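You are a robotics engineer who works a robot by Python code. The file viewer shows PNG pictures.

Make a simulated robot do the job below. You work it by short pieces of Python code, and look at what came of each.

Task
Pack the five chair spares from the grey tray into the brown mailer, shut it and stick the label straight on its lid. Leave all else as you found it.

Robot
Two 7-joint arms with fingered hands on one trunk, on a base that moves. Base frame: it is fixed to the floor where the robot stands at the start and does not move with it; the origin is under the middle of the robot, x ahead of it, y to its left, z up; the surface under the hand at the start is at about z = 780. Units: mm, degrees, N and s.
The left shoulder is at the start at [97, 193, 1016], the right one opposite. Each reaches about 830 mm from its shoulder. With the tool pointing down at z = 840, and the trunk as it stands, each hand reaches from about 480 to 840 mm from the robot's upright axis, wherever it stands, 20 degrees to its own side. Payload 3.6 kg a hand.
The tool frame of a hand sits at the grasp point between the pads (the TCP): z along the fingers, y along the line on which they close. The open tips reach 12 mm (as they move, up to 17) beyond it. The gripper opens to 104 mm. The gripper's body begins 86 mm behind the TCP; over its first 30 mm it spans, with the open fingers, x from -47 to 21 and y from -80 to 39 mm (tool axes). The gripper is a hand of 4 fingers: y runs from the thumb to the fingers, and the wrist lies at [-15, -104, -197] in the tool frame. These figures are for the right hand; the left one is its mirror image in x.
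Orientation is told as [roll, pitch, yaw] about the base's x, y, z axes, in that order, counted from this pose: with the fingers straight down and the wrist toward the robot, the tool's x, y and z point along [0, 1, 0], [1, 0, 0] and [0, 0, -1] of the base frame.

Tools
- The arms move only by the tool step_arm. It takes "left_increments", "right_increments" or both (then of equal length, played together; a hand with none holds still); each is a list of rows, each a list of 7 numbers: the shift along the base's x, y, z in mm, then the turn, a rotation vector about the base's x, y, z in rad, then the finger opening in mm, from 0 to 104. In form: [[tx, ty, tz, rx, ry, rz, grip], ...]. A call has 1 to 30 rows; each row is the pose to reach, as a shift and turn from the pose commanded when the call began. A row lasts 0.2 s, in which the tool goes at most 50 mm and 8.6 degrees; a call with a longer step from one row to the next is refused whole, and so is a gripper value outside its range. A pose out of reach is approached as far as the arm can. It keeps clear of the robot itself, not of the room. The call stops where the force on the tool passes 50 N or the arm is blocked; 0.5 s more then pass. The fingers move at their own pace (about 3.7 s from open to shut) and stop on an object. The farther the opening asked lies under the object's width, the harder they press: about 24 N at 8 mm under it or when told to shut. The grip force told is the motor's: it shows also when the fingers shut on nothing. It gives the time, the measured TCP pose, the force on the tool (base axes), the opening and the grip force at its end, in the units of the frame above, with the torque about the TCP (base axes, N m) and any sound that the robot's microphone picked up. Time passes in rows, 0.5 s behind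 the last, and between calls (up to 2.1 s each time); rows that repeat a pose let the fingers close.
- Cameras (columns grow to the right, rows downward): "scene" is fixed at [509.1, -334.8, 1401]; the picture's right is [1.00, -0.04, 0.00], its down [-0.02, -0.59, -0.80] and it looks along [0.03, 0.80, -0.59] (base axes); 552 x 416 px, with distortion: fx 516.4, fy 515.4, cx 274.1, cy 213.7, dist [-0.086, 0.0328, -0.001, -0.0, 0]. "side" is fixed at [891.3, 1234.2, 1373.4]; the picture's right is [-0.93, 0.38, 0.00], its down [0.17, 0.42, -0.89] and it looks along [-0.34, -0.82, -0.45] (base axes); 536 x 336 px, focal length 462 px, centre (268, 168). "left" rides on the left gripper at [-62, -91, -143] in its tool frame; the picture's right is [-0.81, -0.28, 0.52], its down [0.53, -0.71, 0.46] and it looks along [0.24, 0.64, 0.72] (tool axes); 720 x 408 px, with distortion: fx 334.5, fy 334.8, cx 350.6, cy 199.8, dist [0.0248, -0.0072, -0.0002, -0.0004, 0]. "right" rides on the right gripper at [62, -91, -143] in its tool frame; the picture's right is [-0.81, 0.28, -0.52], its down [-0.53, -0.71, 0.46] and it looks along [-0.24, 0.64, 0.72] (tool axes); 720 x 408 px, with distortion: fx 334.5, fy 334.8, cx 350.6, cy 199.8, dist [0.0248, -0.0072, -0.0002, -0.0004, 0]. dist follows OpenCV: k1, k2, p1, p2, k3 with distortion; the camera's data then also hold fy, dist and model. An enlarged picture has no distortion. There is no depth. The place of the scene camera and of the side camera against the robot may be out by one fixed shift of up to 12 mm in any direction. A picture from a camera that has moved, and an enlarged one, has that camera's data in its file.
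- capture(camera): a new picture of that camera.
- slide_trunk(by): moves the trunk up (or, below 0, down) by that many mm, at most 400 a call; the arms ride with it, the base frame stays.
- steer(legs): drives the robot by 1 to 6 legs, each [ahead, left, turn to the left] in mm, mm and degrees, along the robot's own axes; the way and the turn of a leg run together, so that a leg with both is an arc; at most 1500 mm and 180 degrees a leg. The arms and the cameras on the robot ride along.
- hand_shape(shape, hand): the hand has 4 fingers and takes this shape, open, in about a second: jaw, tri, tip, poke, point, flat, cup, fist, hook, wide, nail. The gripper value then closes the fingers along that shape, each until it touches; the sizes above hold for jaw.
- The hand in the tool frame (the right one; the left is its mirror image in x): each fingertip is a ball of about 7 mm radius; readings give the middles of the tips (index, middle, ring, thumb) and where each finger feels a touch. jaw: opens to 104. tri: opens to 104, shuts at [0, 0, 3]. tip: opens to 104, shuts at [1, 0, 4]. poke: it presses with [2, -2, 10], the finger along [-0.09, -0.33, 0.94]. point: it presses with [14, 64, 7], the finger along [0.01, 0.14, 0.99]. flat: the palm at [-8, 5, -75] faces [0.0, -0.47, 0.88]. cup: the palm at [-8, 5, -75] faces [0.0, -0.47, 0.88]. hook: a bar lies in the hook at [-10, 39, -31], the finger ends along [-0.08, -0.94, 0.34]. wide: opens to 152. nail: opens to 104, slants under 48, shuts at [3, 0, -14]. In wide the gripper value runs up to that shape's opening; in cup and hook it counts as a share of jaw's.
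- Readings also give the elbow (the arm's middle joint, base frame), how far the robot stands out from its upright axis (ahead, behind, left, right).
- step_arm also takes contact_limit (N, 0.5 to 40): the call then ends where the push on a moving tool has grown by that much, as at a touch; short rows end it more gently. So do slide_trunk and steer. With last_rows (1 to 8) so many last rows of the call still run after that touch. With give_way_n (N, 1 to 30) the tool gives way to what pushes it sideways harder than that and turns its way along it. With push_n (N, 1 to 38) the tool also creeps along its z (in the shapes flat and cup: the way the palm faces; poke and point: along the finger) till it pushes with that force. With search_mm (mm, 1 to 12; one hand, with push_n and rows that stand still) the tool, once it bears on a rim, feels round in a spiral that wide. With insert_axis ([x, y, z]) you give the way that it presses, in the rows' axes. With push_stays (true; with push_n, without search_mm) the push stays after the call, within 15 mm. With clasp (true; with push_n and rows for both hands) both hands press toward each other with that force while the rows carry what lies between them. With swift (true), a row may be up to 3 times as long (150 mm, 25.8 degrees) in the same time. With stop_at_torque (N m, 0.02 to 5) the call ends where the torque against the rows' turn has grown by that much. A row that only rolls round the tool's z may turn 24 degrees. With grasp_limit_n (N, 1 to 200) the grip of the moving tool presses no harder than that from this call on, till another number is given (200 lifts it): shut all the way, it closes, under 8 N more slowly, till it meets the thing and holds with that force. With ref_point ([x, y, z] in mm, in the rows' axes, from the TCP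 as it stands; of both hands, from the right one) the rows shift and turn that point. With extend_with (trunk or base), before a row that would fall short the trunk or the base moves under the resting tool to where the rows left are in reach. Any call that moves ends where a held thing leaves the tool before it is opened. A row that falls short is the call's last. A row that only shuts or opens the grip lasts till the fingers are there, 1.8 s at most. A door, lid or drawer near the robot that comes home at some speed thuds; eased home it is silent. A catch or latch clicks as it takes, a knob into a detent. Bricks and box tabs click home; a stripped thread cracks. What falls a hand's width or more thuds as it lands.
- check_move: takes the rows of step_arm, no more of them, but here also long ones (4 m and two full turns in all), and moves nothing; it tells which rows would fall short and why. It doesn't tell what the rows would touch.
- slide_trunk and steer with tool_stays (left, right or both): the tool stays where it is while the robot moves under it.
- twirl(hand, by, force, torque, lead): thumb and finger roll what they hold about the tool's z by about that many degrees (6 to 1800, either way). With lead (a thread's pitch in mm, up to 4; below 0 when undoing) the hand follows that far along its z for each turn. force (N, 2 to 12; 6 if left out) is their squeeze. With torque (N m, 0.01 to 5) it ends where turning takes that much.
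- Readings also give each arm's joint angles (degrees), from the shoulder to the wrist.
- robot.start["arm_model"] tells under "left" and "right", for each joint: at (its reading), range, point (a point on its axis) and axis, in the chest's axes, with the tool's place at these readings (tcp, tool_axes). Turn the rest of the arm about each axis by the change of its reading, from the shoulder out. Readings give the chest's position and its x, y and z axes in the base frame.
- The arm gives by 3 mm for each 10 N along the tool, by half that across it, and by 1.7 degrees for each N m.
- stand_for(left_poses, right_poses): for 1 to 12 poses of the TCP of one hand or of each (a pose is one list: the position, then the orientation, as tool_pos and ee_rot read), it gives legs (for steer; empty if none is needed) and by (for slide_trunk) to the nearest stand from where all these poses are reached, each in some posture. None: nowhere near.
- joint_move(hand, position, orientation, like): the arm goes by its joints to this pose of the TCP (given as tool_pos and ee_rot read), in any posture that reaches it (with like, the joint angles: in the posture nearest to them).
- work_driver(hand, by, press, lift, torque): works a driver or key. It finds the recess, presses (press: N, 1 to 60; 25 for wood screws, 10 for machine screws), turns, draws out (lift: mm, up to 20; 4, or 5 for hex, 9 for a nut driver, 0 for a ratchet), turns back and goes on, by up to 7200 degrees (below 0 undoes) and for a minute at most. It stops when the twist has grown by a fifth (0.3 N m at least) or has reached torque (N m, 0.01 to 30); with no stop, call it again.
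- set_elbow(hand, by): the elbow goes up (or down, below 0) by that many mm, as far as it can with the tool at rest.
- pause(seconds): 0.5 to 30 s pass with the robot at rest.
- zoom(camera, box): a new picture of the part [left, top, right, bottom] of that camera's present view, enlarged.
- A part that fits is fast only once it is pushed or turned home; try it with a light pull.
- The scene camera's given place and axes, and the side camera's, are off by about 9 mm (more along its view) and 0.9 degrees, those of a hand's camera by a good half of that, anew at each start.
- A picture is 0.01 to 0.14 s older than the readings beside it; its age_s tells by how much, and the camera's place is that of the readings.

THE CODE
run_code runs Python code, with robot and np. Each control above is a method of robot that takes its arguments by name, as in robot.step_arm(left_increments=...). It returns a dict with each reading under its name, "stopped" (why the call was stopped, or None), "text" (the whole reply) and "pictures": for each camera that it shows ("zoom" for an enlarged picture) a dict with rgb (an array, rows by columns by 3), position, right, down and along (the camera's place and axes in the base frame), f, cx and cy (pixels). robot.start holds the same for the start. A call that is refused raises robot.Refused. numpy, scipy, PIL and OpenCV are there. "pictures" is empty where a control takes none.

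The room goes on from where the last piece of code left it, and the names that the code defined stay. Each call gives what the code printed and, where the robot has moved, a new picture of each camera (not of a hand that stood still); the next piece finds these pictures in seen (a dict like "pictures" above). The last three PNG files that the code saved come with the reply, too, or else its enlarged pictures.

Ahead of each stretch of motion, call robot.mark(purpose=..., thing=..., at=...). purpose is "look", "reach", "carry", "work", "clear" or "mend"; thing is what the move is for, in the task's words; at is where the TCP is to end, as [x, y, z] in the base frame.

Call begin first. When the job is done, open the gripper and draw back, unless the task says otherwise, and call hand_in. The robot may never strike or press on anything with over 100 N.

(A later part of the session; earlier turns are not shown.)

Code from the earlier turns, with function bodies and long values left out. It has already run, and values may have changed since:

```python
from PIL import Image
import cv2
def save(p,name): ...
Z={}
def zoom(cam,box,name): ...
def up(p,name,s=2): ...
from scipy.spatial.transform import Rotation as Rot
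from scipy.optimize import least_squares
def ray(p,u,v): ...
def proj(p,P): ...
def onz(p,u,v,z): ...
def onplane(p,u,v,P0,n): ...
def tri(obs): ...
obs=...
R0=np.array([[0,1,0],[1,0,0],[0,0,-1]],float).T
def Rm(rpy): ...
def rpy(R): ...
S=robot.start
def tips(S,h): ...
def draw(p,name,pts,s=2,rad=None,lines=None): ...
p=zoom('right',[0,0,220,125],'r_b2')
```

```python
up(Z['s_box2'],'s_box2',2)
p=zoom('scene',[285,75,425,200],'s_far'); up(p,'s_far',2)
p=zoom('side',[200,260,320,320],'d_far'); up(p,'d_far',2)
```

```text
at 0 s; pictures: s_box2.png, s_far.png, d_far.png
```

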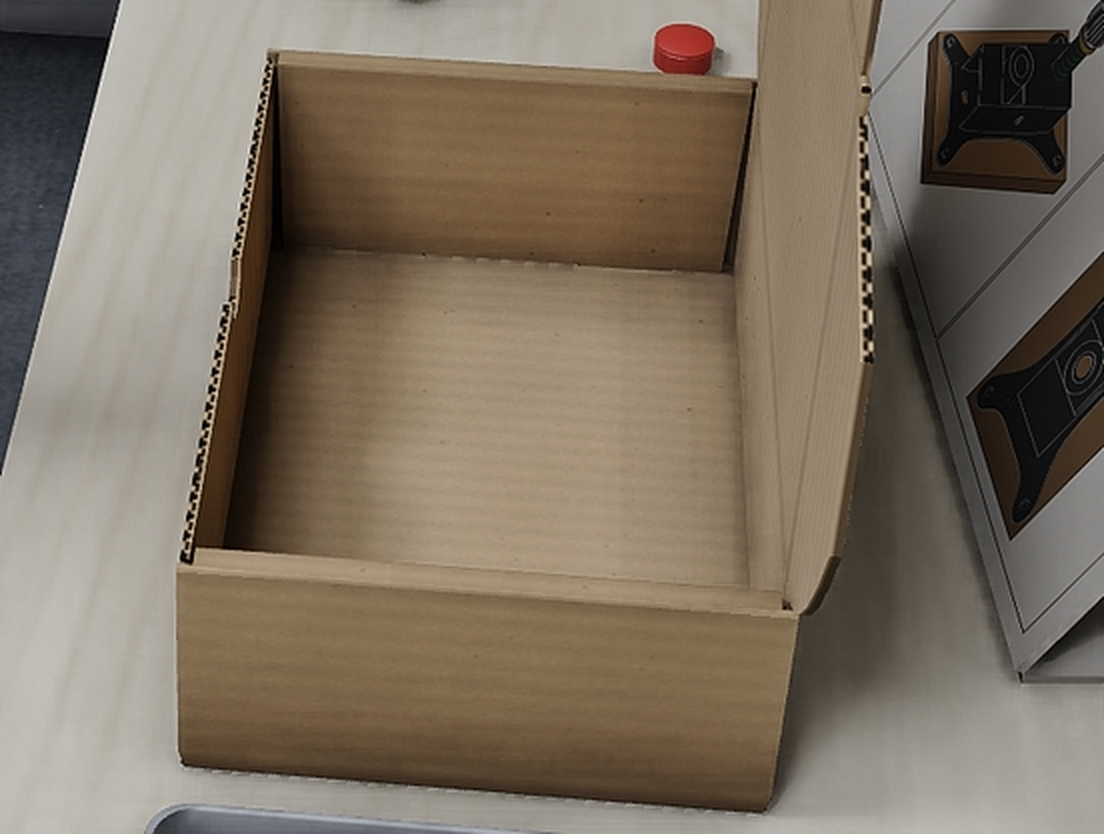

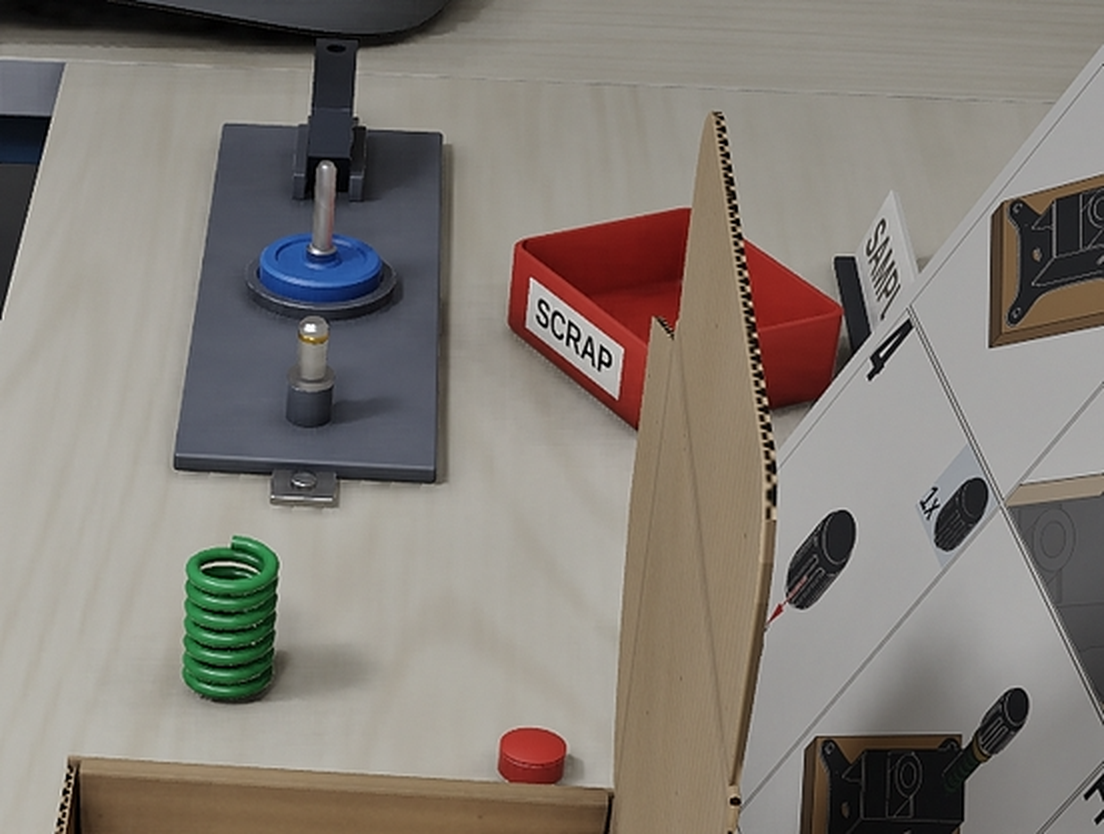

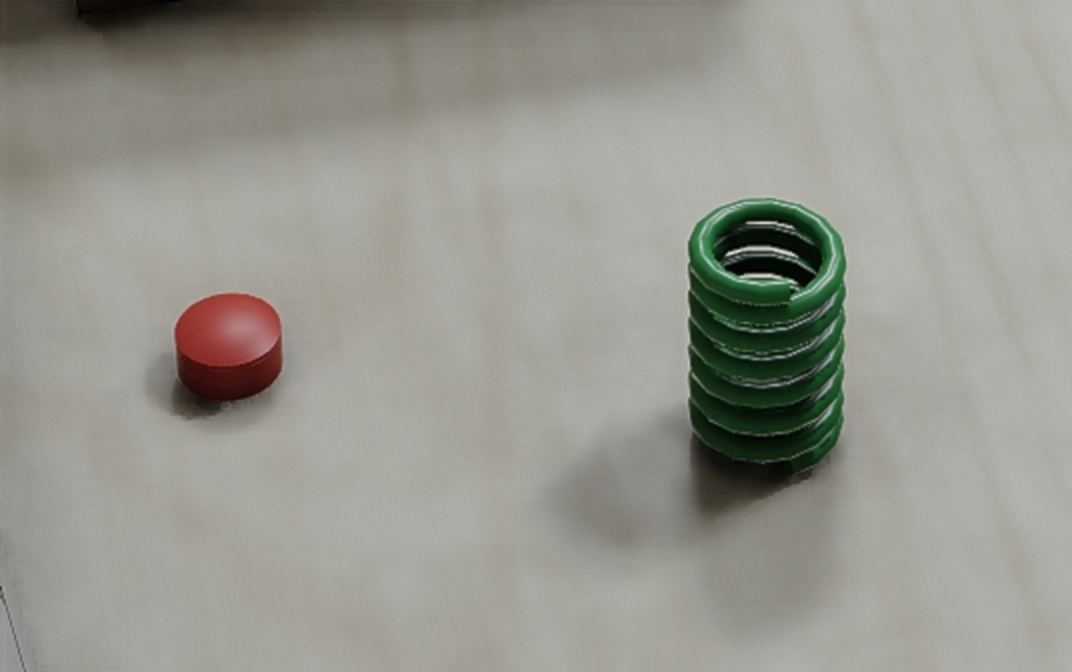

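```python
CAMS={'s':'scene','d':'side','l':'left','r':'right'}
COR={c:np.zeros(6) for c in 'sdlr'}
def fix(p,c,cor=None):
    x=(cor or COR)[c]; M=np.c_[p['right'],p['down'],p['along']]
    U,_,Vt=np.linalg.svd(M); M=U@Vt
    M2=M@Rot.from_rotvec(np.radians(x[3:])).as_matrix()
    q=dict(p); q['position']=p['position']+M@x[:3]; q['right'],q['down'],q['along']=M2.T
    return q
def F(n): return fix(Z[n],n[0])
def uv(s,u,v): return ((u+.5)/s-.5,(v+.5)/s-.5)
OBS={
'A':[('s_box2',2,178,566),('d_t',3,1588,445),('l_b2',2,1288,272),('r_b2',2,238,187)],
'A0':[('s_box2',2,182,765),('l_b2',2,1389,551),('r_b2',2,330,619)],
'B0':[('s_box2',2,768,811),('r_b2',2,1166,278)],
'D':[('s_box2',2,269,50),('d_box3',2,830,407)],
'C':[('l_b2',2,249,477),('d_box3',2,338,473)],
'Ci0':[('l_b2',2,446,632),('s_box2',2,733,273)],
'n1':[('l_b2',2,743,600),('s_box2',2,226,305),('d_box3',2,732,212)],
'n2':[('l_b2',2,648,656),('s_box2',2,236,257),('d_box3',2,747,245)],
'g1':[('s_t1',2,92,546),('r_t1',2,562,682),('d_t',3,1278,359)],
'g2':[('s_t1',2,413,410),('r_t1',2,594,457),('d_t',3,1063,446)],
'g3':[('s_t1',2,538,589),('r_t1',2,767,510),('d_t',3,951,392)],
'g4':[('s_t1',2,208,738),('r_t1',2,752,730),('d_t',3,1164,306)],
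'g40':[('s_t1',2,204,811),('r_t1',2,722,778)],
'g10':[('s_t1',2,90,619),('r_t1',2,538,732),('d_t',3,1281,439)],
'b1':[('s_t2',2,588,733),('r_t1',2,1086,286),('d_t',3,200,452)],
'b10':[('s_t2',2,555,808),('r_t1',2,1052,331),('d_t',3,212,538)],
'b2':[('s_t2',2,934,650),('r_t1',2,1107,176)],
'b4':[('r_t1',2,1191,347),('d_t',3,138,388)],
'red':[('s_far',2,533,745),('d_far',2,228,328)],
'spr':[('s_far',2,233,543),('d_far',2,790,293)],
'Lth':[('s_lh',2,176,603),('d_h',3,1410,790)],
'Lix':[('s_lh',2,876,607)],
'Lrg':[('d_h',3,1060,905)],
'Rrg':[('s_rh',2,552,598)],
'Rth':[('d_h',3,554,219)],
'Rix':[('d_h',3,222,272)],
}
KNOWN={'Lth':(tips(S,'left')[3],1.5),'Lix':(tips(S,'left')[0],1.5),'Lrg':(tips(S,'left')[2],1.5),'Rrg':(tips(S,'right')[2],1.5),'Rth':(tips(S,'right')[3],1.5),'Rix':(tips(S,'right')[0],1.5)}
def BA(extra=None,verbose=True):
    global COR,PT
    names=list(OBS)
    X0=[KNOWN[n][0] if n in KNOWN else tri([(F(i),*uv(s,u,v)) for i,s,u,v in OBS[n]])[0] for n in names]
    def res(x,pr=False):
        cor={c:x[6*i:6*i+6] for i,c in enumerate('sdlr')}; P=dict(zip(names,x[24:].reshape(-1,3))); r=[]
        cache={}
        for c in 'sd': r+=list(cor[c]/[9,9,12,.7,.7,.7])
        for c in 'lr': r+=list(cor[c]/[3,3,4,.35,.35,.35])
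        for n in names:
            e=[]
            for i,s,u,v in OBS[n]:
                if i not in cache: cache[i]=fix(Z[i],i[0],cor)
                q=cache[i]; d=(P[n]-q['position'])@q['along']
                ee=(proj(q,P[n])[0]-uv(s,u,v))*d/q['f']; e.append(np.linalg.norm(ee)); r+=list(ee/0.7)
            if n in KNOWN: r+=list((P[n]-KNOWN[n][0])/KNOWN[n][1])
            if pr: print(n,P[n],np.array(e))
        r+=[(P['A0'][2]-P['B0'][2])/.7,(P['A'][2]-P['D'][2])/.7,(P['C'][2]-P['D'][2])/.7,(P['g10'][2]-P['b10'][2])/.7]
        if extra: r+=extra(P)
        return np.array(r)
    sol=least_squares(res,np.r_[np.concatenate([COR[c] for c in 'sdlr']),np.ravel(X0)],loss='soft_l1',f_scale=2)
    res(sol.x,verbose)
    COR={c:sol.x[6*i:6*i+6] for i,c in enumerate('sdlr')}; PT=dict(zip(names,sol.x[24:].reshape(-1,3)))
    for c in COR: print(c,np.round(COR[c],2).tolist())
BA()
```

```text
A [525.2 262.1 855.4] [0.1 0.7 0.6 0.6]
A0 [526.  262.3 781.2] [0.3 0.3 0.2]
B0 [682.7 237.1 781.2] [0.5 0.5]
D [564.3 506.1 855.5] [0.2 0.2]
C [720.7 482.  856. ] [0.2 0.3]
Ci0 [718.  474.4 782.4] [0.1 0.1]
n1 [543.6 373.  854.7] [0.6 0.2 0.6]
n2 [547.6 396.  854.2] [0.2 0.2 0. ]
g1 [545.9  97.4 808.3] [0.2 0.2 0.1]
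g2 [609.  124.2 808.6] [0.3 0.1 0.2]
g3 [626.2  83.9 808.8] [0.3 0.4 0.6]
g4 [563.2  56.8 808.7] [0.3 0.2 0.3]
g40 [563.3  56.6 786. ] [0.2 0.2]
g10 [546.1  97.4 786. ] [0.3 0.3 0.2]
b1 [800.7  43.8 808.6] [0.2 0.3 0.2]
b10 [801.   44.3 785.8] [0.4 0.2 0.3]
b2 [868.4  57.4 807.7] [0.1 0.1]
b4 [809.8   1.9 808.8] [0.1 0.1]
red [723.8 605.2 790.3] [0.1 0.1]
spr [631.  678.7 827.2] [0.1 0.1]
Lth [288.1 399.4 913.6] [0.2 0.1]
Lix [405.5 393.5 912.7] [0.1]
Lrg [408.  427.8 916.1] [0.1]
Rrg [478.8 -27.1 968.5] [0.1]
Rth [359.5  -0.5 966.4] [0.1]
Rix [476.9   6.  965.4] [0.1]
s [-2.93, -3.74, 11.64, 0.56, 0.41, 0.32]
d [2.73, 5.82, -5.2, 0.03, -0.33, 0.59]
l [1.09, -7.12, 4.22, 0.28, 0.43, 0.17]
r [-0.08, 1.91, 6.5, 0.05, -0.31, 0.11]
at 0 s; pictures: none, as the robot has not moved
```

```python
A=PT['A'].copy(); A[2]=0
ev=PT['D']-PT['A']; ev[2]=0; W=np.linalg.norm(ev); ev/=W; eu=np.array([ev[1],-ev[0],0]); ez=np.array([0,0,1.])
BY=np.degrees(np.arctan2(eu[1],eu[0])); print(W,BY,(PT['C']-A)@eu,(PT['B0']-A)@eu)
def tob(P): P=np.array(P)-A; return np.array([P@eu,P@ev,P@ez]).T
def frb(u,v,z): return A+u*eu+v*ev+z*ez
def T(*o): 
    X,e=tri([(F(i),*uv(s,u,v)) for i,s,u,v in o]); return X,tob(X),e
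print('near wing top',T(('s_lid2',2,602,482),('d_lid',2,432,233)))
print('far wing top',T(('s_far',2,657,317),('d_box3',2,327,203)))
print('flap tip far',T(('s_far',2,717,112),('d_lid',2,481,263)))
print('flap tip near',T(('s_far',2,771,518),('d_lid',2,426,46)))
def OZ(i,s,u,v,z): return onz(F(i),*uv(s,u,v),z)
for u,v in [(75,0),(245,172),(40,90),(62,25),(100,143),(150,168),(200,181),(240,181)]:
    print((u,v),tob(onplane(F('l_box'),u,v,frb(156,0,0),eu)))
for u,v in [(195,548),(783,597),(279,65),(752,93)]: print(tob(OZ('s_box2',2,u,v,855)))
for u,v in [(218,134),(238,187),(225,168),(265,170)]: print(tob(OZ('r_b2',2,u,v,855)))
def ortho(p,z,x0,x1,y0,y1,name,s=3,grid=20):
    xs=np.arange(x0,x1,1/s); ys=np.arange(y1,y0,-1/s); X,Y=np.meshgrid(xs,ys)
    q=proj(p,np.c_[X.ravel(),Y.ravel(),np.full(X.size,z)]).astype(np.float32)
    im=cv2.remap(p['rgb'],q[:,0].reshape(X.shape),q[:,1].reshape(X.shape),cv2.INTER_CUBIC)
    im=(255*(im/255.)**0.7).astype(np.uint8); ov=im.copy()
    for x in range(int(np.ceil(x0/grid)*grid),int(x1),grid):
        cv2.line(ov,(int((x-x0)*s),0),(int((x-x0)*s),im.shape[0]),(255,255,0),1); cv2.putText(ov,str(x),(int((x-x0)*s)+2,12),0,.4,(255,0,0),1);cv2.putText(im,str(x),(int((x-x0)*s)+2,12),0,.4,(255,0,0),1)
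    for y in range(int(np.ceil(y0/grid)*grid),int(y1),grid):
        cv2.line(ov,(0,int((y1-y)*s)),(im.shape[1],int((y1-y)*s)),(255,255,0),1); cv2.putText(ov,str(y),(2,int((y1-y)*s)-2),0,.4,(255,0,0),1);cv2.putText(im,str(y),(2,int((y1-y)*s)-2),0,.4,(255,0,0),1)
    Image.fromarray(cv2.addWeighted(im,.7,ov,.3,0)).save(name+'.png')
ortho(F('s_tray'),804,500,900,-20,240,'o1'); ortho(F('r_tray'),804,500,900,-20,240,'o2')
```

```text
247.11472406864556 -9.117236136041216 158.2147644471503 159.51657840958825
near wing top (array([673.3, 185.8, 979. ]), array([158.3, -51.9, 979. ]), array([0.4, 0.4]))
far wing top (array([728.8, 532.4, 979. ]), array([158.2, 299.1, 979. ]), array([0.2, 0.2]))
flap tip far (array([ 717.7,  458.8, 1069.8]), array([ 158.9,  224.7, 1069.8]), array([0.9, 0.9]))
flap tip near (array([ 684.2,  256.6, 1069.9]), array([ 157.9,   19.7, 1069.9]), array([0.6, 0.6]))
(75, 0) [156.  238.2 999.1]
(245, 172) [156.  243.2 864.2]
(40, 90) [156.  299.4 979.1]
(62, 25) [156.  255.6 994.9]
(100, 143) [156.  301.8 936.1]
(150, 168) [156.  291.8 904.9]
(200, 181) [156.  273.2 877.7]
(240, 181) [156.  251.3 861. ]
[  3.6   7.8 855. ]
[156.    5.7 855. ]
[  4.1 239.  855. ]
[155.6 239.2 855. ]
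[  3.8   7.8 855. ]
[ -0.1   0.6 855. ]
[  0.8   3.3 855. ]
[  4.    1.8 855. ]
at 0 s; pictures: o1.png, o2.png
```

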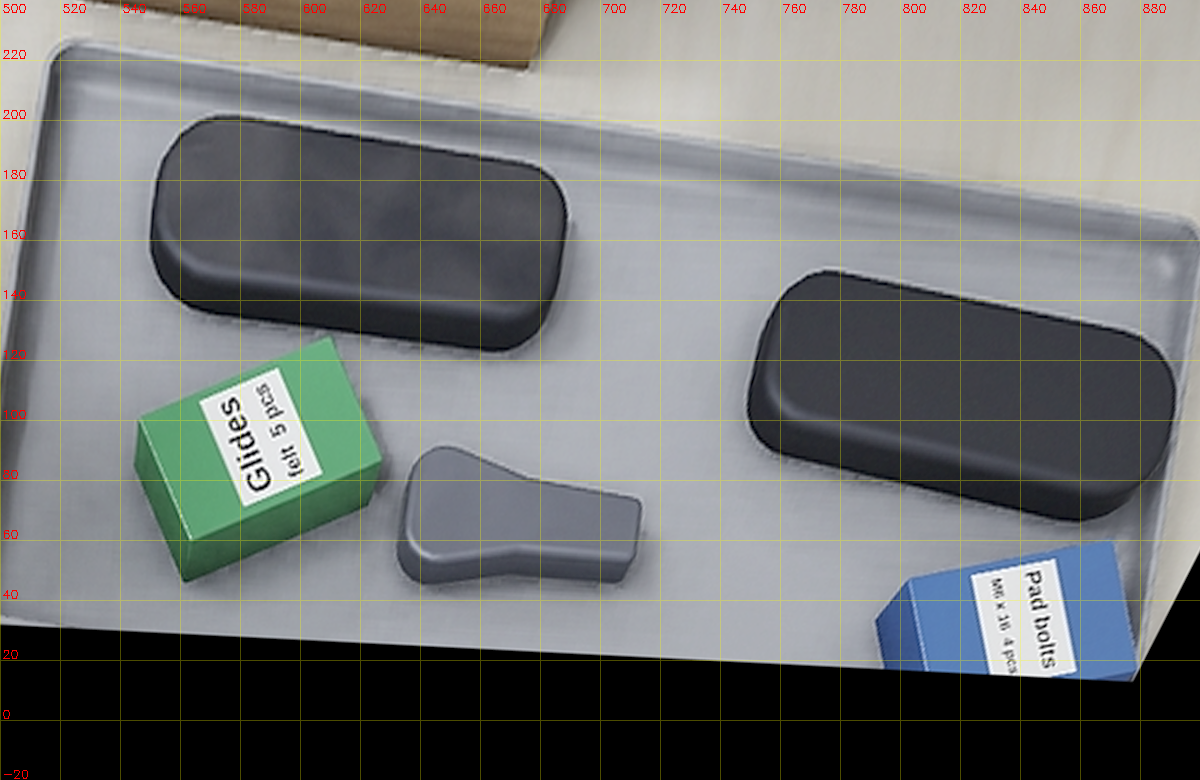

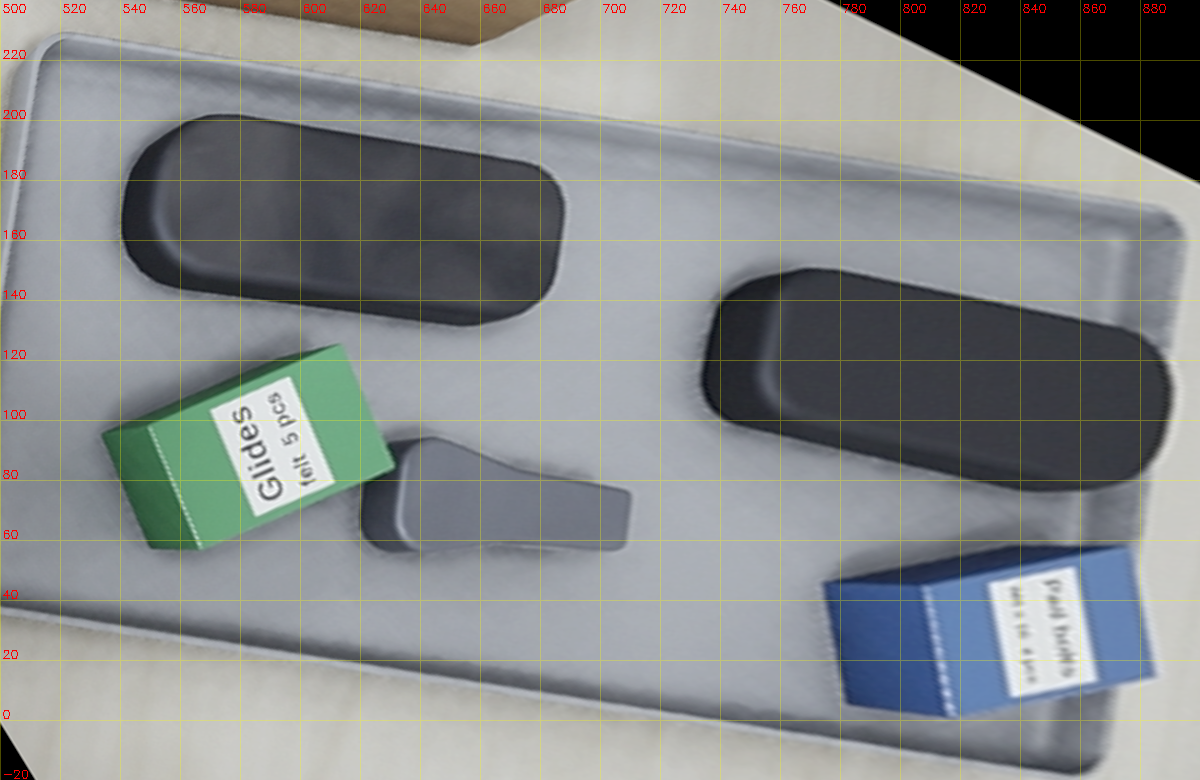

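```python
import json
am=S['arm_model']
print(json.dumps(am,default=lambda o:np.array(o).tolist())[:3500])
print('dispenser base',OZ('d_label',1,118,311,780),OZ('d_label',1,340,293,780))
for z in (850,855,860,865):
    print(z,[OZ('d_label',1,u,v,z) for u,v in [(100,176),(327,158)]],[OZ('d_label',1,u,v,z) for u,v in [(156,154),(388,136),(383,89),(159,105)]])
print('board',OZ('d_lid',2,824,362,780),OZ('d_lid',2,440,398,780),OZ('d_lid',2,393,168,798),OZ('d_lid',2,724,140,798))
print('table corner',OZ('d_lid',2,753,117,780),OZ('d_lid',2,1035,668,780))
print('valve',OZ('d_lid',2,157,440,785))
print('sign', OZ('s_lid2',2,755,798,781), OZ('s_tray',1,486,177,781))
Z['s_0']=S['pictures']['scene'];Z['d_0']=S['pictures']['side'];Z['r_0']=S['pictures']['right'];Z['l_0']=S['pictures']['left']
print('sign top',T(('s_0',1,541,157),('d_0',1,82,116)),T(('s_0',1,458,57),('d_0',1,78,226)))
print('leg',OZ('s_0',1,121,248,0),OZ('l_0',1,497,322,0),OZ('r_0',1,38,282,0))
p=zoom('side',[220,0,536,336],'d_rob'); up(p,'d_rob',2)
p=zoom('right',[340,200,620,408],'r_tilt')
```

```text
{"left": {"at": [8.72, 62.95, 71.16, 135.45, 84.64, -100.09, 19.76], "range": [[-66.0, 170.0], [-23.0, 147.0], [-147.0, 147.0], [2.0, 144.0], [-164.0, 164.0], [-115.0, 115.0], [-172.0, 172.0]], "point": [[20.0, 124.6, 0.0], [20.0, 192.6, 0.0], [26.4, 276.0, -42.1], [47.1, 483.0, -114.5], [60.3, 479.5, -18.8], [77.0, 414.3, 165.1], [129.9, 414.3, 150.0]], "axis": [[0.0, -1.0, 0.0], [0.9884, 0.0, 0.1516], [-0.0689, -0.8906, 0.4495], [0.9791, -0.1469, -0.1409], [-0.0852, 0.3328, -0.9391], [-0.0926, -0.9411, -0.3251], [-0.9617, 0.0, 0.2739]], "slides": [false, false, false, false, false, false, false], "tcp": [279.3, 399.3, 70.8], "tool_axes": [[0.0, 1.0, -0.0001], [0.7976, 0.0, 0.6032], [0.6032, 0.0, -0.7976]]}, "right":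 {"at": [136.67, 21.01, -66.24, 127.4, 76.19, -115.16, 97.91], "range": [[-66.0, 170.0], [-23.0, 147.0], [-147.0, 147.0], [2.0, 144.0], [-164.0, 164.0], [-115.0, 115.0], [-172.0, 172.0]], "point": [[20.0, -124.6, 0.0], [20.0, -192.6, 0.0], [80.0, -226.2, 63.6], [217.9, -279.6, 226.9], [190.7, -190.1, 251.4], [103.9, -14.5, 250.8], [156.8, -14.5, 235.7]], "axis": [[0.0, -1.0, 0.0], [0.7274, 0.0, -0.6862], [0.6406, -0.3586, 0.679], [-0.7649, -0.3761, 0.523], [-0.443, 0.8965, -0.0032], [0.2716, 0.1375, 0.9525], [0.9617, -0.0001, -0.2742]], "slides": [false, false, false, false, false, false, false], "tcp": [306.2, 0.4, 156.5], "tool_axes": [[0.0001, 1.0, 0.0], [0.7977, -0.0001, 0.603], [0.603, 0.0, -0.7977]]}}
dispenser base [ 776.4 -269.8  780. ] [ 668.7 -248.5  780. ]
850 [array([ 774.6, -274.3,  850. ]), array([ 666.1, -254.7,  850. ])] [array([ 744.3, -296.1,  850. ]), array([ 631.1, -275.4,  850. ]), array([ 617.9, -351.8,  850. ]), array([ 731.7, -374. ,  850. ])]
855 [array([ 775.7, -259.8,  855. ]), array([ 668.3, -240.3,  855. ])] [array([ 745.7, -281.3,  855. ]), array([ 633.6, -260.8,  855. ]), array([ 620.5, -336.5,  855. ]), array([ 733.2, -358.5,  855. ])]
860 [array([ 776.8, -245.2,  860. ]), array([ 670.5, -226. ,  860. ])] [array([ 747.1, -266.6,  860. ]), array([ 636.1, -246.2,  860. ]), array([ 623.1, -321.2,  860. ]), array([ 734.8, -343. ,  860. ])]
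865 [array([ 777.9, -230.7,  865. ]), array([ 672.6, -211.6,  865. ])] [array([ 748.5, -251.8,  865. ]), array([ 638.6, -231.6,  865. ]), array([ 625.8, -305.9,  865. ]), array([ 736.3, -327.5,  865. ])]
board [427.5 -93.  780. ] [ 612.1 -125.4  780. ] [ 567.2 -413.8  798. ] [ 382.2 -383.9  798. ]
table corner [ 336.8 -468.6  780. ] [458.  238.8 780. ]
valve [ 747.1 -118.6  785. ]
sign [764.5 283.9 781. ] [953.2 273.1 781. ]
sign top (array([ 912.3,  279.4, 1044.2]), array([ 379.5,   78.4, 1044.2]), array([0.7, 0.7])) (array([ 936.2,  696.2, 1043. ]), array([ 337. ,  493.7, 1043. ]), array([2.4, 2.4]))
leg [ -59.7 1386.     0. ] [516.7 406.9   0. ] [515.4 381.1   0. ]
at 0 s; pictures: d_rob.png, r_tilt.png
```

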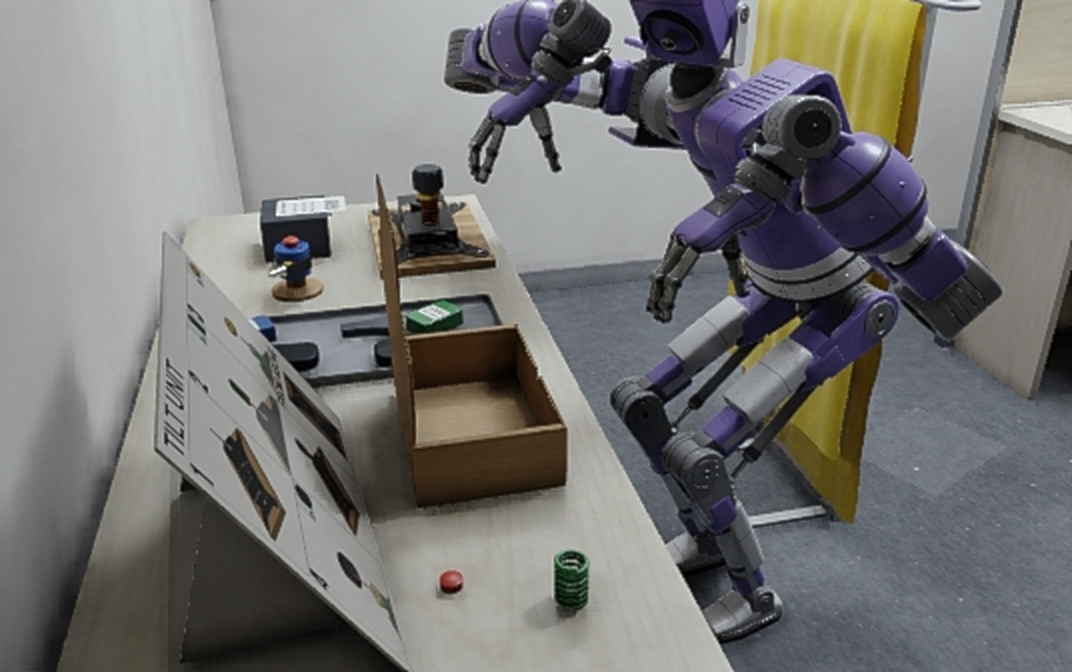

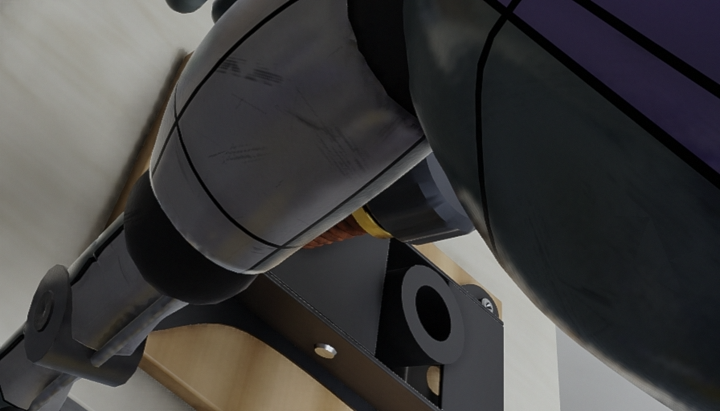

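```python
def fk(h,q,ch):
    m=am[h]; P=np.array(m['point'],float); Ax=np.array(m['axis'],float); d=np.radians(np.array(q)-m['at'])
    R=np.eye(3); t=np.zeros(3); pts=[]
    for i in range(7):
        pts.append(R@P[i]+t)
        a=Ax[i]/np.linalg.norm(Ax[i]); K=np.array([[0,-a[2],a[1]],[a[2],0,-a[0]],[-a[1],a[0],0]])
        Ri=np.eye(3)+np.sin(d[i])*K+(1-np.cos(d[i]))*K@K
        t=R@(P[i]-Ri@P[i])+t; R=R@Ri
    cp,cR=ch
    return cp+cR@(R@np.array(m['tcp'])+t), cR@R@np.array(m['tool_axes']).T, cp+np.array(pts)@cR.T
def chest(S): return np.array(S['chest position'],float),np.array(S['chest axes'],float).T
def chest_at(x,y,hd,S=S):
    cp,cR=chest(S); x0,y0,h0=S['robot x, y, heading']; Rz=Rot.from_euler('z',hd-h0,degrees=True).as_matrix()
    return Rz@(cp-[x0,y0,0])+[x,y,0],Rz@cR
def ik(h,p,R,ch,q0,w=0.02):
    rg=np.array(am[h]['range']); q0=np.clip(np.array(q0,float),rg[:,0]+1.01,rg[:,1]-1.01)
    def f(q):
        pp,RR,_=fk(h,q,ch); return np.r_[pp-p,3*np.degrees(Rot.from_matrix(RR@R.T).as_rotvec()),w*(q-q0)]
    s=least_squares(f,q0,bounds=(rg[:,0]+1,rg[:,1]-1),max_nfev=60); return s.x,np.linalg.norm(s.fun[:6])
poses=[[630,165,797,0,0,81],[820,112,797,0,0,79],[839,29,798,0,0,101],[670,68,795,0,0,86],[586,91,798,0,0,23],[636,416,795,0,0,81],[636,416,900,0,0,81],[622,334,795,0,0,81]]
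r=robot.stand_for(right_poses=poses); print(r['text'])
for u,v in [(-300,-50),(-280,20),(-280,100)]:
    b=frb(u,v,0); ch=chest_at(b[0],b[1],BY); print('base',b)
    for P in poses:
        q,e=ik('right',np.array(P[:3]),Rm(P[3:]),ch,S['right_joint angles']); print(P,q,round(e,1),tob(fk('right',q,ch)[2][3]))
p=zoom('right',[100,30,290,150],'r_p1'); up(p,'r_p1',2)
```

```text
legs: [[375.0, 75.0, 0.0], [0.0, 0.0, 15.0]]
by: 200.0
base [221.  260.3   0. ]
[630, 165, 797, 0, 0, 81] [ 97.7  43.1 -59.7 122.7  87.9 -73.4 -18.1] 0.0 [  21.3 -436.3  908.4]
[820, 112, 797, 0, 0, 79] [105.5  23.5 -53.   69.1  89.4 -83.8 -50.6] 0.0 [  81.7 -344.4  923.6]
[839, 29, 798, 0, 0, 101] [ 117.3   13.5  -52.5   26.9   91.2 -102.1  -95.7] 0.2 [ 107.8 -291.4  980.8]
[670, 68, 795, 0, 0, 86] [ 90.1  46.7 -45.  108.3  96.6 -85.2 -43.1] 0.0 [  -4.1 -454.5  894.6]
[586, 91, 798, 0, 0, 23] [114.   62.8 -79.3 143.   64.3 -70.2  49.5] 25.0 [ -34.1 -505.8  983.1]
[636, 416, 795, 0, 0, 81] [112.    1.3 -80.  100.3  72.4 -65.1   6.8] 0.0 [ 103.5 -219.7  939.4]
[636, 416, 900, 0, 0, 81] [119.   -2.4 -67.3  98.4  79.8 -77.1   7.6] 0.0 [ 109.4 -201.1  983.4]
[622, 334, 795, 0, 0, 81] [109.4  16.1 -76.9 114.5  74.2 -67.2   5.1] 0.0 [  95.5 -300.6  928.5]
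base [251.9 326.2   0. ]
[630, 165, 797, 0, 0, 81] [ 92.7  57.5 -54.3 128.4  95.5 -71.9 -26.7] 0.0 [ -14.9 -421.9  923.9]
[820, 112, 797, 0, 0, 79] [101.4  33.5 -48.6  76.5  92.3 -87.1 -53.2] 0.0 [  74.4 -325.2  915.1]
[839, 29, 798, 0, 0, 101] [ 113.2   24.9  -50.5   38.8   93.1 -105.8  -95. ] 0.1 [ 108.9 -282.2  963.4]
[670, 68, 795, 0, 0, 86] [ 82.7  57.2 -37.  110.3 102.5 -87.  -51.2] 0.0 [ -31.6 -424.3  904. ]
[586, 91, 798, 0, 0, 23] [116.6  83.9 -83.4 143.   77.  -56.8  28.4] 31.9 [-117.5 -478.8 1007.9]
[636, 416, 795, 0, 0, 81] [110.7  13.8 -79.2 116.2  72.2 -66.4  10.1] 0.0 [ 119.3 -218.   933.8]
[636, 416, 900, 0, 0, 81] [116.2   8.8 -64.  114.2  81.9 -80.2  11.6] 0.0 [ 129.5 -193.1  969.2]
[622, 334, 795, 0, 0, 81] [106.7  29.3 -74.2 127.3  76.2 -68.    4.3] 0.0 [  91.3 -299.3  923.5]
base [264.6 405.2   0. ]
[630, 165, 797, 0, 0, 81] [ 96.2  73.4 -59.6 125.4 108.5 -67.7 -44.4] 0.0 [ -74.3 -383.4  970.5]
[820, 112, 797, 0, 0, 79] [100.1  39.8 -44.4  72.3  94.9 -92.  -62.5] 0.0 [  55.2 -275.6  919.6]
[839, 29, 798, 0, 0, 101] [ 121.1   23.   -54.6   13.7   89.6 -109.8 -115.2] 1.2 [ 117.2 -191.4 1001.6]
[670, 68, 795, 0, 0, 86] [ 85.7  69.2 -42.8 103.2 112.3 -85.4 -66.1] 0.0 [ -68.1 -376.2  946.4]
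[586, 91, 798, 0, 0, 23] [  39.7   30.5   29.3  143.    67.6 -114.    -6.8] 9.4 [-142.2 -262.5  755.9]
[636, 416, 795, 0, 0, 81] [106.8  28.6 -74.3 126.8  76.  -68.    4.4] 0.0 [  92.8 -216.2  923.7]
[636, 416, 900, 0, 0, 81] [111.   21.5 -56.5 124.7  87.  -84.2   8.1] 0.0 [ 112.5 -183.   948.3]
[622, 334, 795, 0, 0, 81] [100.8  44.8 -66.5 133.9  83.4 -68.8  -6.4] 0.0 [  41.1 -292.5  920. ]
at 0 s; pictures: scene, side, r_p1.png
```

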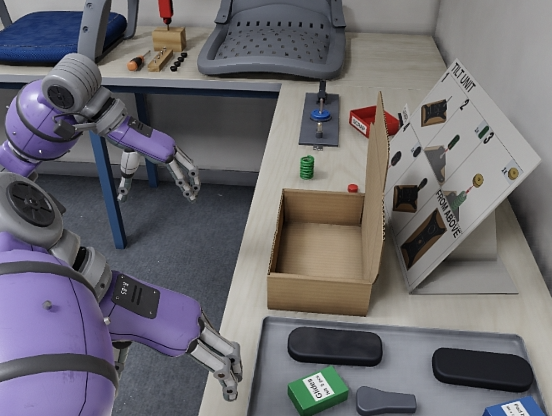

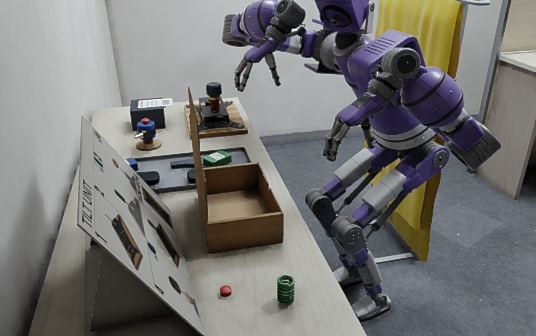

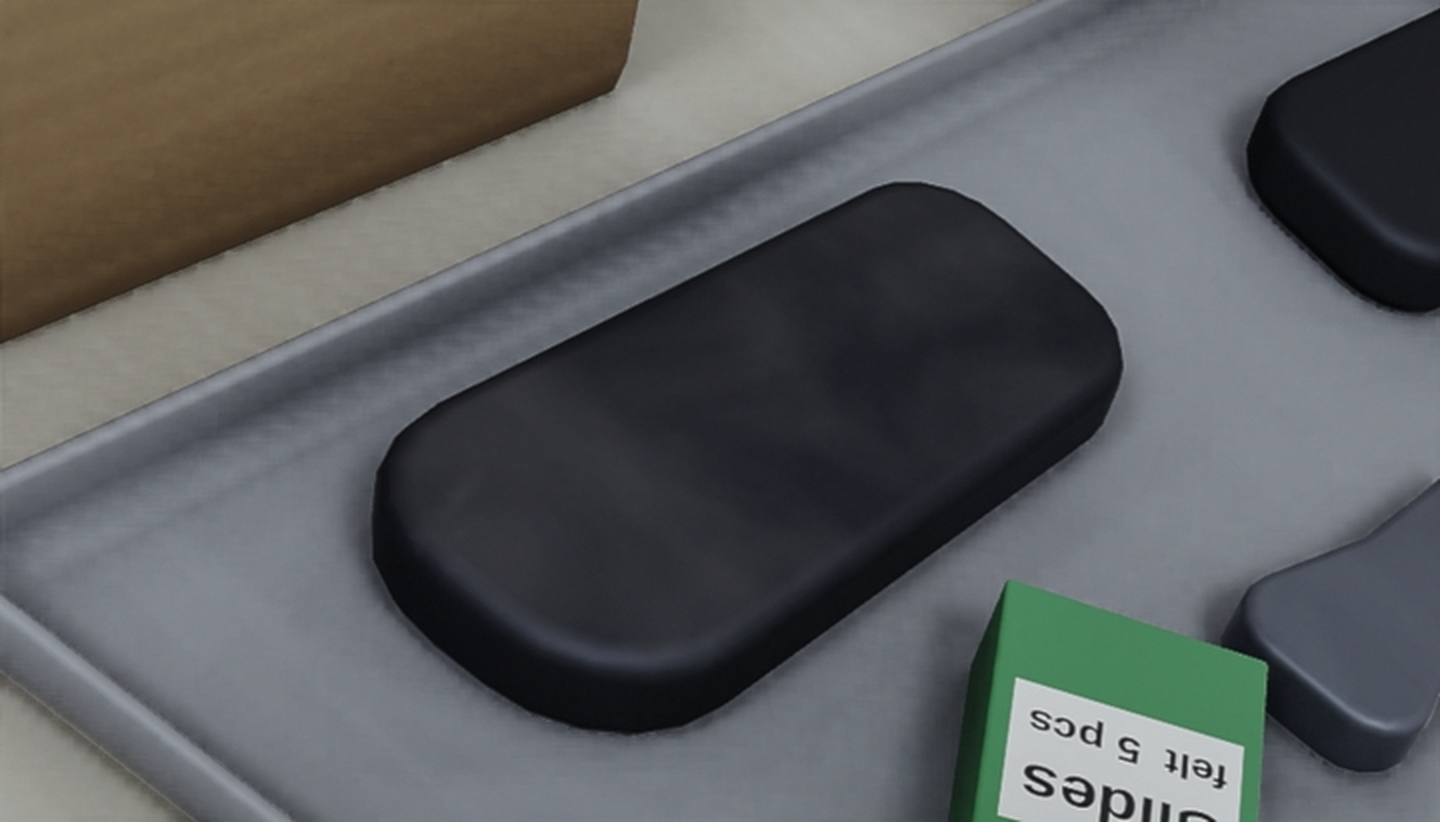

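```python
def padpts(x,y,yaw,L,Wd,z0,z1,r1,r2,re):
    P=[]
    for sx,r in ((-1,r1),(1,r2)):
        for sy in (-1,1):
            for a in np.radians(np.linspace(0,90,9)):
                for b in np.radians(np.linspace(0,90,5)):
                    rr=r-re+re*np.cos(b)
                    for z in (z1-re+re*np.sin(b),z0+re-re*np.sin(b)):
                        P.append([sx*(L/2-r+rr*np.cos(a)),sy*(Wd/2-r+rr*np.sin(a)),z])
    return Rot.from_euler('z',yaw,degrees=True).apply(P)+[x,y,0]
def darkcont(p,c,thr=85):
    g=p['rgb'].astype(float).max(2); m=(g<thr).astype(np.uint8)
    m=cv2.morphologyEx(m,cv2.MORPH_OPEN,np.ones((7,7)))
    cs,_=cv2.findContours(m,cv2.RETR_EXTERNAL,cv2.CHAIN_APPROX_NONE); u=proj(p,c)[0]
    c=max(cs,key=lambda k:cv2.pointPolygonTest(k,(float(u[0]),float(u[1])),True))[:,0,:]
    h,w=m.shape; c=c[(c[:,0]>1)&(c[:,1]>1)&(c[:,0]<w-2)&(c[:,1]<h-2)]
    return c[::max(1,len(c)//100)].astype(float)
def hulld(p,P,c):
    H=cv2.convexHull(proj(p,P).astype(np.float32)); d=(P.mean(0)-p['position'])@p['along']
    return np.array([cv2.pointPolygonTest(H,(a,b),True)-.5 for a,b in c])*d/p['f']
p=zoom('left',[430,0,600,95],'l_p1')
D1=[(F(n),darkcont(F(n),c,75)) for n,c in [('r_p1',[620,165,805]),('s_t1',[620,165,805]),('l_p1',[570,175,805])]]
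D2=[(F(n),darkcont(F(n),[820,112,805],65)) for n in ['r_t1','s_t2']]
def f(x):
    P1=padpts(*x[:3],*x[6:]);P2=padpts(*x[3:6],*x[6:])
    return np.concatenate([hulld(p,P1,c) for p,c in D1]+[hulld(p,P2,c) for p,c in D2]+[[3*(x[8]-785.5)]])
s=least_squares(f,[618,165,-8,819,112,169,138,60,785.5,807,26,18,4],loss='soft_l1',f_scale=.4,diff_step=None,jac=lambda x:np.array([(f(x+.1*e)-f(x-.1*e))/.2 for e in np.eye(13)]).T,max_nfev=25)
print(s.x,np.median(np.abs(s.fun))); PAD=s.x
def line3(a,b):
    # plane through camera and image line
    p,u1,u2=a; o,d1=ray(p,*u1); _,d2=ray(p,*u2); n=np.cross(d1,d2)
    p2,w1,w2=b; return onplane(p2,*w1,o,n),onplane(p2,*w2,o,n)
rim=line3((F('s_t1'),uv(2,0,46),uv(2,1104,135)),(F('r_p1'),uv(2,0,469),uv(2,1040,0)))
print(rim,tob(rim),tob([*PAD[:2],0]),tob([*PAD[3:5],0]))
print('lever',T(('s_t1',2,1022,634),('r_t1',2,902,377)),T(('s_t1',2,660,745),('r_t1',2,848,552)),T(('s_t1',2,812,609),('r_t1',2,836,425)))
```

```text
[622.  170.   -8.5 827.  115.1 167.8 141.8  58.2 782.4 802.8  23.4  22.3   7.3] 0.4023244122799515
(array([534.6, 233.5, 795.3]), array([759.1, 196.4, 796.7])) [[ 13.8 -26.8 795.3]
 [241.4 -27.8 796.7]] [110.2 -75.6   0. ] [321.3 -97.4   0. ]
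lever (array([715.1,  76. , 799.6]), array([ 217. , -153.7,  799.6]), array([0.1, 0.1])) (array([646. ,  60.9, 793.6]), array([ 151.2, -179.5,  793.6]), array([0.1, 0.1])) (array([677.9,  82.7, 801. ]), array([ 179.2, -152.9,  801. ]), array([0.5, 0.5]))
at 0 s; pictures: l_p1.png
```

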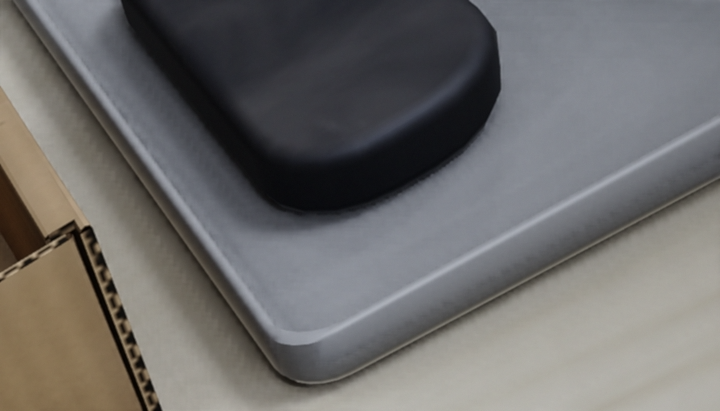

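```python
def armsph(h,q,ch):
    p,R,J=fk(h,q,ch); wr=J[5]; d=(J[4]-wr); d/=np.linalg.norm(d)
    out=[(wr,45),(wr+d*50,48),(wr+d*100,62),(wr+d*140,65),(wr+d*180,60),(wr+d*230,50),(J[3],58),((J[3]+J[1])/2,60),(J[6],42),(J[6]+(J[6]-wr)*.8,34),(J[6]+(J[6]-wr)*1.5,32)]
    return out
def drawsph(p,name,sph,s=2):
    im=cv2.resize(p['rgb'],None,fx=s,fy=s,interpolation=cv2.INTER_LANCZOS4).copy()
    for P,rad in sph:
        u,v=(proj(p,P)[0]+0.5)*s-0.5
        cv2.circle(im,(int(round(u)),int(round(v))),int(rad*s*p['f']/((P-p['position'])@p['along'])),(255,255,0),1)
    Image.fromarray(im).save(name+'.png')
sp=armsph('left',S['left_joint angles'],chest(S))+armsph('right',S['right_joint angles'],chest(S))
drawsph(F('s_0'),'a1',sp); drawsph(F('d_rob'),'a2',sp)
def Rt(yaw,tilt=0,lean=0): # tilt about the closing axis, lean about the finger row
    return Rm([0,0,yaw])@Rot.from_euler('yx',[tilt,lean],degrees=True).as_matrix()
print(Rt(81,-15)[:,2],rpy(Rt(81,-15)))
for u,v in [(-340,-60),(-340,-120),(-320,-120)]:
    b=frb(u,v,0); ch=chest_at(b[0],b[1],BY); print('base',b)
    for P in poses+[[586,91,798,0,0,113],[*frb(55,128,815),0,0,-9]]:
        q,e=ik('right',np.array(P[:3]),Rt(P[5],-15),ch,S['right_joint angles']); J=fk('right',q,ch)[2]; print(np.array(P),q,round(e,1),tob(J[3]),tob(J[5]))
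```

```text
[ 0.3 -0.  -1. ] [-15.   0.  81.]
base [180.  256.8   0. ]
[630 165 797   0   0  81] [107.5  45.4 -72.5 124.9  76.6 -61.1 -17.8] 0.0 [ -11.1 -453.8  944.1] [  82.5 -183.9  991.4]
[820 112 797   0   0  79] [106.6  25.3 -58.   73.1  84.5 -70.7 -54.7] 0.0 [  40.2 -362.2  928.1] [ 274.8 -204.8  991.4]
[839  29 798   0   0 101] [ 113.9   17.1  -49.5   35.3   91.4  -91.  -101. ] 0.1 [  61.6 -321.6  964.6] [ 348.2 -291.2  992.4]
[670  68 795   0   0  86] [ 94.5  50.5 -53.  111.1  90.6 -70.5 -48.8] 0.0 [ -47.5 -477.5  914.2] [ 146.6 -276.1  989.4]
[586  91 798   0   0  23] [120.9  49.1 -88.4 143.   48.7 -85.8  57.7] 11.1 [ -14.  -467.9  992.4] [  -4.8 -178.6  996.9]
[636 416 795   0   0  81] [120.7   0.3 -89.  100.5  62.6 -58.2  10.7] 0.0 [  70.6 -223.7  981.7] [ 48.6  64.9 989.3]
[636 416 900   0   0  81] [126.   -1.8 -74.7  98.8  71.9 -70.7   6.2] 0.0 [  71.4 -213.4 1017.8] [  48.6   64.9 1094.3]
[622 334 795   0   0  81] [119.1  15.6 -87.4 115.2  62.8 -59.3   9.3] 0.0 [  66.1 -306.9  974.6] [ 47.8 -18.3 989.4]
[586  91 798   0   0 113] [ 82.2  46.5 -38.1 119.7  98.6 -88.3 -65.9] 0.0 [ -61.5 -465.3  871.3] [ 111.7 -267.3  992.4]
[599.8 379.8 815.    0.    0.   -9. ] [ 129.8  -21.4  -92.8   92.5   62.  -112.2  103.6] 0.0 [  39.9 -110.4 1027.7] [ -49.6  164.4 1009.4]
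base [170.5 197.5   0. ]
[630 165 797   0   0  81] [112.1  34.6 -78.2 120.9  71.3 -60.5  -8.9] 0.0 [  25.9 -465.   951.1] [  82.5 -183.9  991.4]
[820 112 797   0   0  79] [109.1  18.1 -62.   69.7  82.3 -67.8 -50. ] 0.0 [  54.4 -383.8  934.7] [ 274.8 -204.8  991.3]
[839  29 798   0   0 101] [113.9  11.7 -50.8  36.2  90.4 -87.4 -96. ] 0.1 [  66.6 -352.3  963.2] [ 348.2 -291.2  992.4]
[670  68 795   0   0  86] [ 99.9  43.  -60.4 110.9  85.4 -68.  -40. ] 0.0 [ -14.3 -505.6  916.8] [ 146.6 -276.1  989.4]
[586  91 798   0   0  23] [123.6  35.5 -92.5 141.4  45.2 -91.4  68.6] 0.0 [  31.1 -468.7  997.9] [ -20.8 -183.8  992.4]
[636 416 795   0   0  81] [120.9 -10.7 -89.1  87.2  63.8 -57.    8.5] 0.0 [  59.7 -224.4  983.8] [ 48.6  64.9 989.3]
[636 416 900   0   0  81] [127.7 -12.4 -76.1  85.4  71.5 -68.4   4.2] 0.0 [  58.7 -216.4 1026.1] [  48.6   64.9 1094.3]
[622 334 795   0   0  81] [120.5   4.5 -88.7 105.1  62.4 -58.5  11. ] 0.0 [  71.7 -306.7  980.3] [ 47.8 -18.3 989.4]
[586  91 798   0   0 113] [ 89.7  39.8 -48.7 119.1  94.5 -83.2 -58.4] 0.0 [ -26.1 -494.5  877.3] [ 111.7 -267.3  992.4]
[599.8 379.8 815.    0.    0.   -9. ] [ 127.   -22.   -90.    89.    57.3 -105.5  100.1] 33.2 [  38.5 -167.3 1015.7] [ -38.2  111.8 1015.7]
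base [190.2 194.3   0. ]
[630 165 797   0   0  81] [113.3  35.4 -80.1 125.1  69.3 -60.2  -4.4] 0.0 [  44.9 -468.8  956.2] [  82.5 -183.9  991.4]
[820 112 797   0   0  79] [108.3  21.1 -63.2  76.9  81.6 -67.1 -45.4] 0.0 [  69.1 -399.5  931.3] [ 274.8 -204.8  991.3]
[839  29 798   0   0 101] [109.7  16.9 -50.5  49.9  90.7 -87.  -88.8] 0.1 [  77.3 -380.3  942.6] [ 348.3 -291.2  992.4]
[670  68 795   0   0  86] [100.3  45.4 -61.9 115.8  84.8 -66.4 -36.7] 0.0 [  -1.3 -515.5  920.9] [ 146.6 -276.1  989.4]
[586  91 798   0   0  23] [123.7  33.5 -92.3 143.   47.1 -94.4  71.2] 6.2 [  56.3 -459.2  998.5] [ -13.3 -178.2  994.6]
[636 416 795   0   0  81] [121.9 -11.  -90.3  90.8  62.2 -57.5  13.3] 0.0 [  79.7 -223.   988.3] [ 48.6  64.9 989.3]
[636 416 900   0   0  81] [128.4 -12.5 -76.8  89.1  70.6 -68.9   8.4] 0.0 [  78.4 -215.7 1029.4] [  48.6   64.9 1094.3]
[622 334 795   0   0  81] [121.5   4.1 -90.  108.6  60.4 -59.2  15.9] 0.0 [  92.2 -304.4  985.1] [ 47.8 -18.3 989.4]
[586  91 798   0   0 113] [ 89.3  41.9 -49.6 123.7  94.4 -81.4 -55.7] 0.0 [ -12.5 -503.2  879.3] [ 111.7 -267.3  992.4]
[599.8 379.8 815.    0.    0.   -9. ] [ 127.4  -22.   -90.    92.3   58.9 -106.1  103.3] 36.8 [  58.5 -167.3 1017.6] [ -33.9  107.1 1017.1]
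at 0 s; pictures: a1.png, a2.png
```

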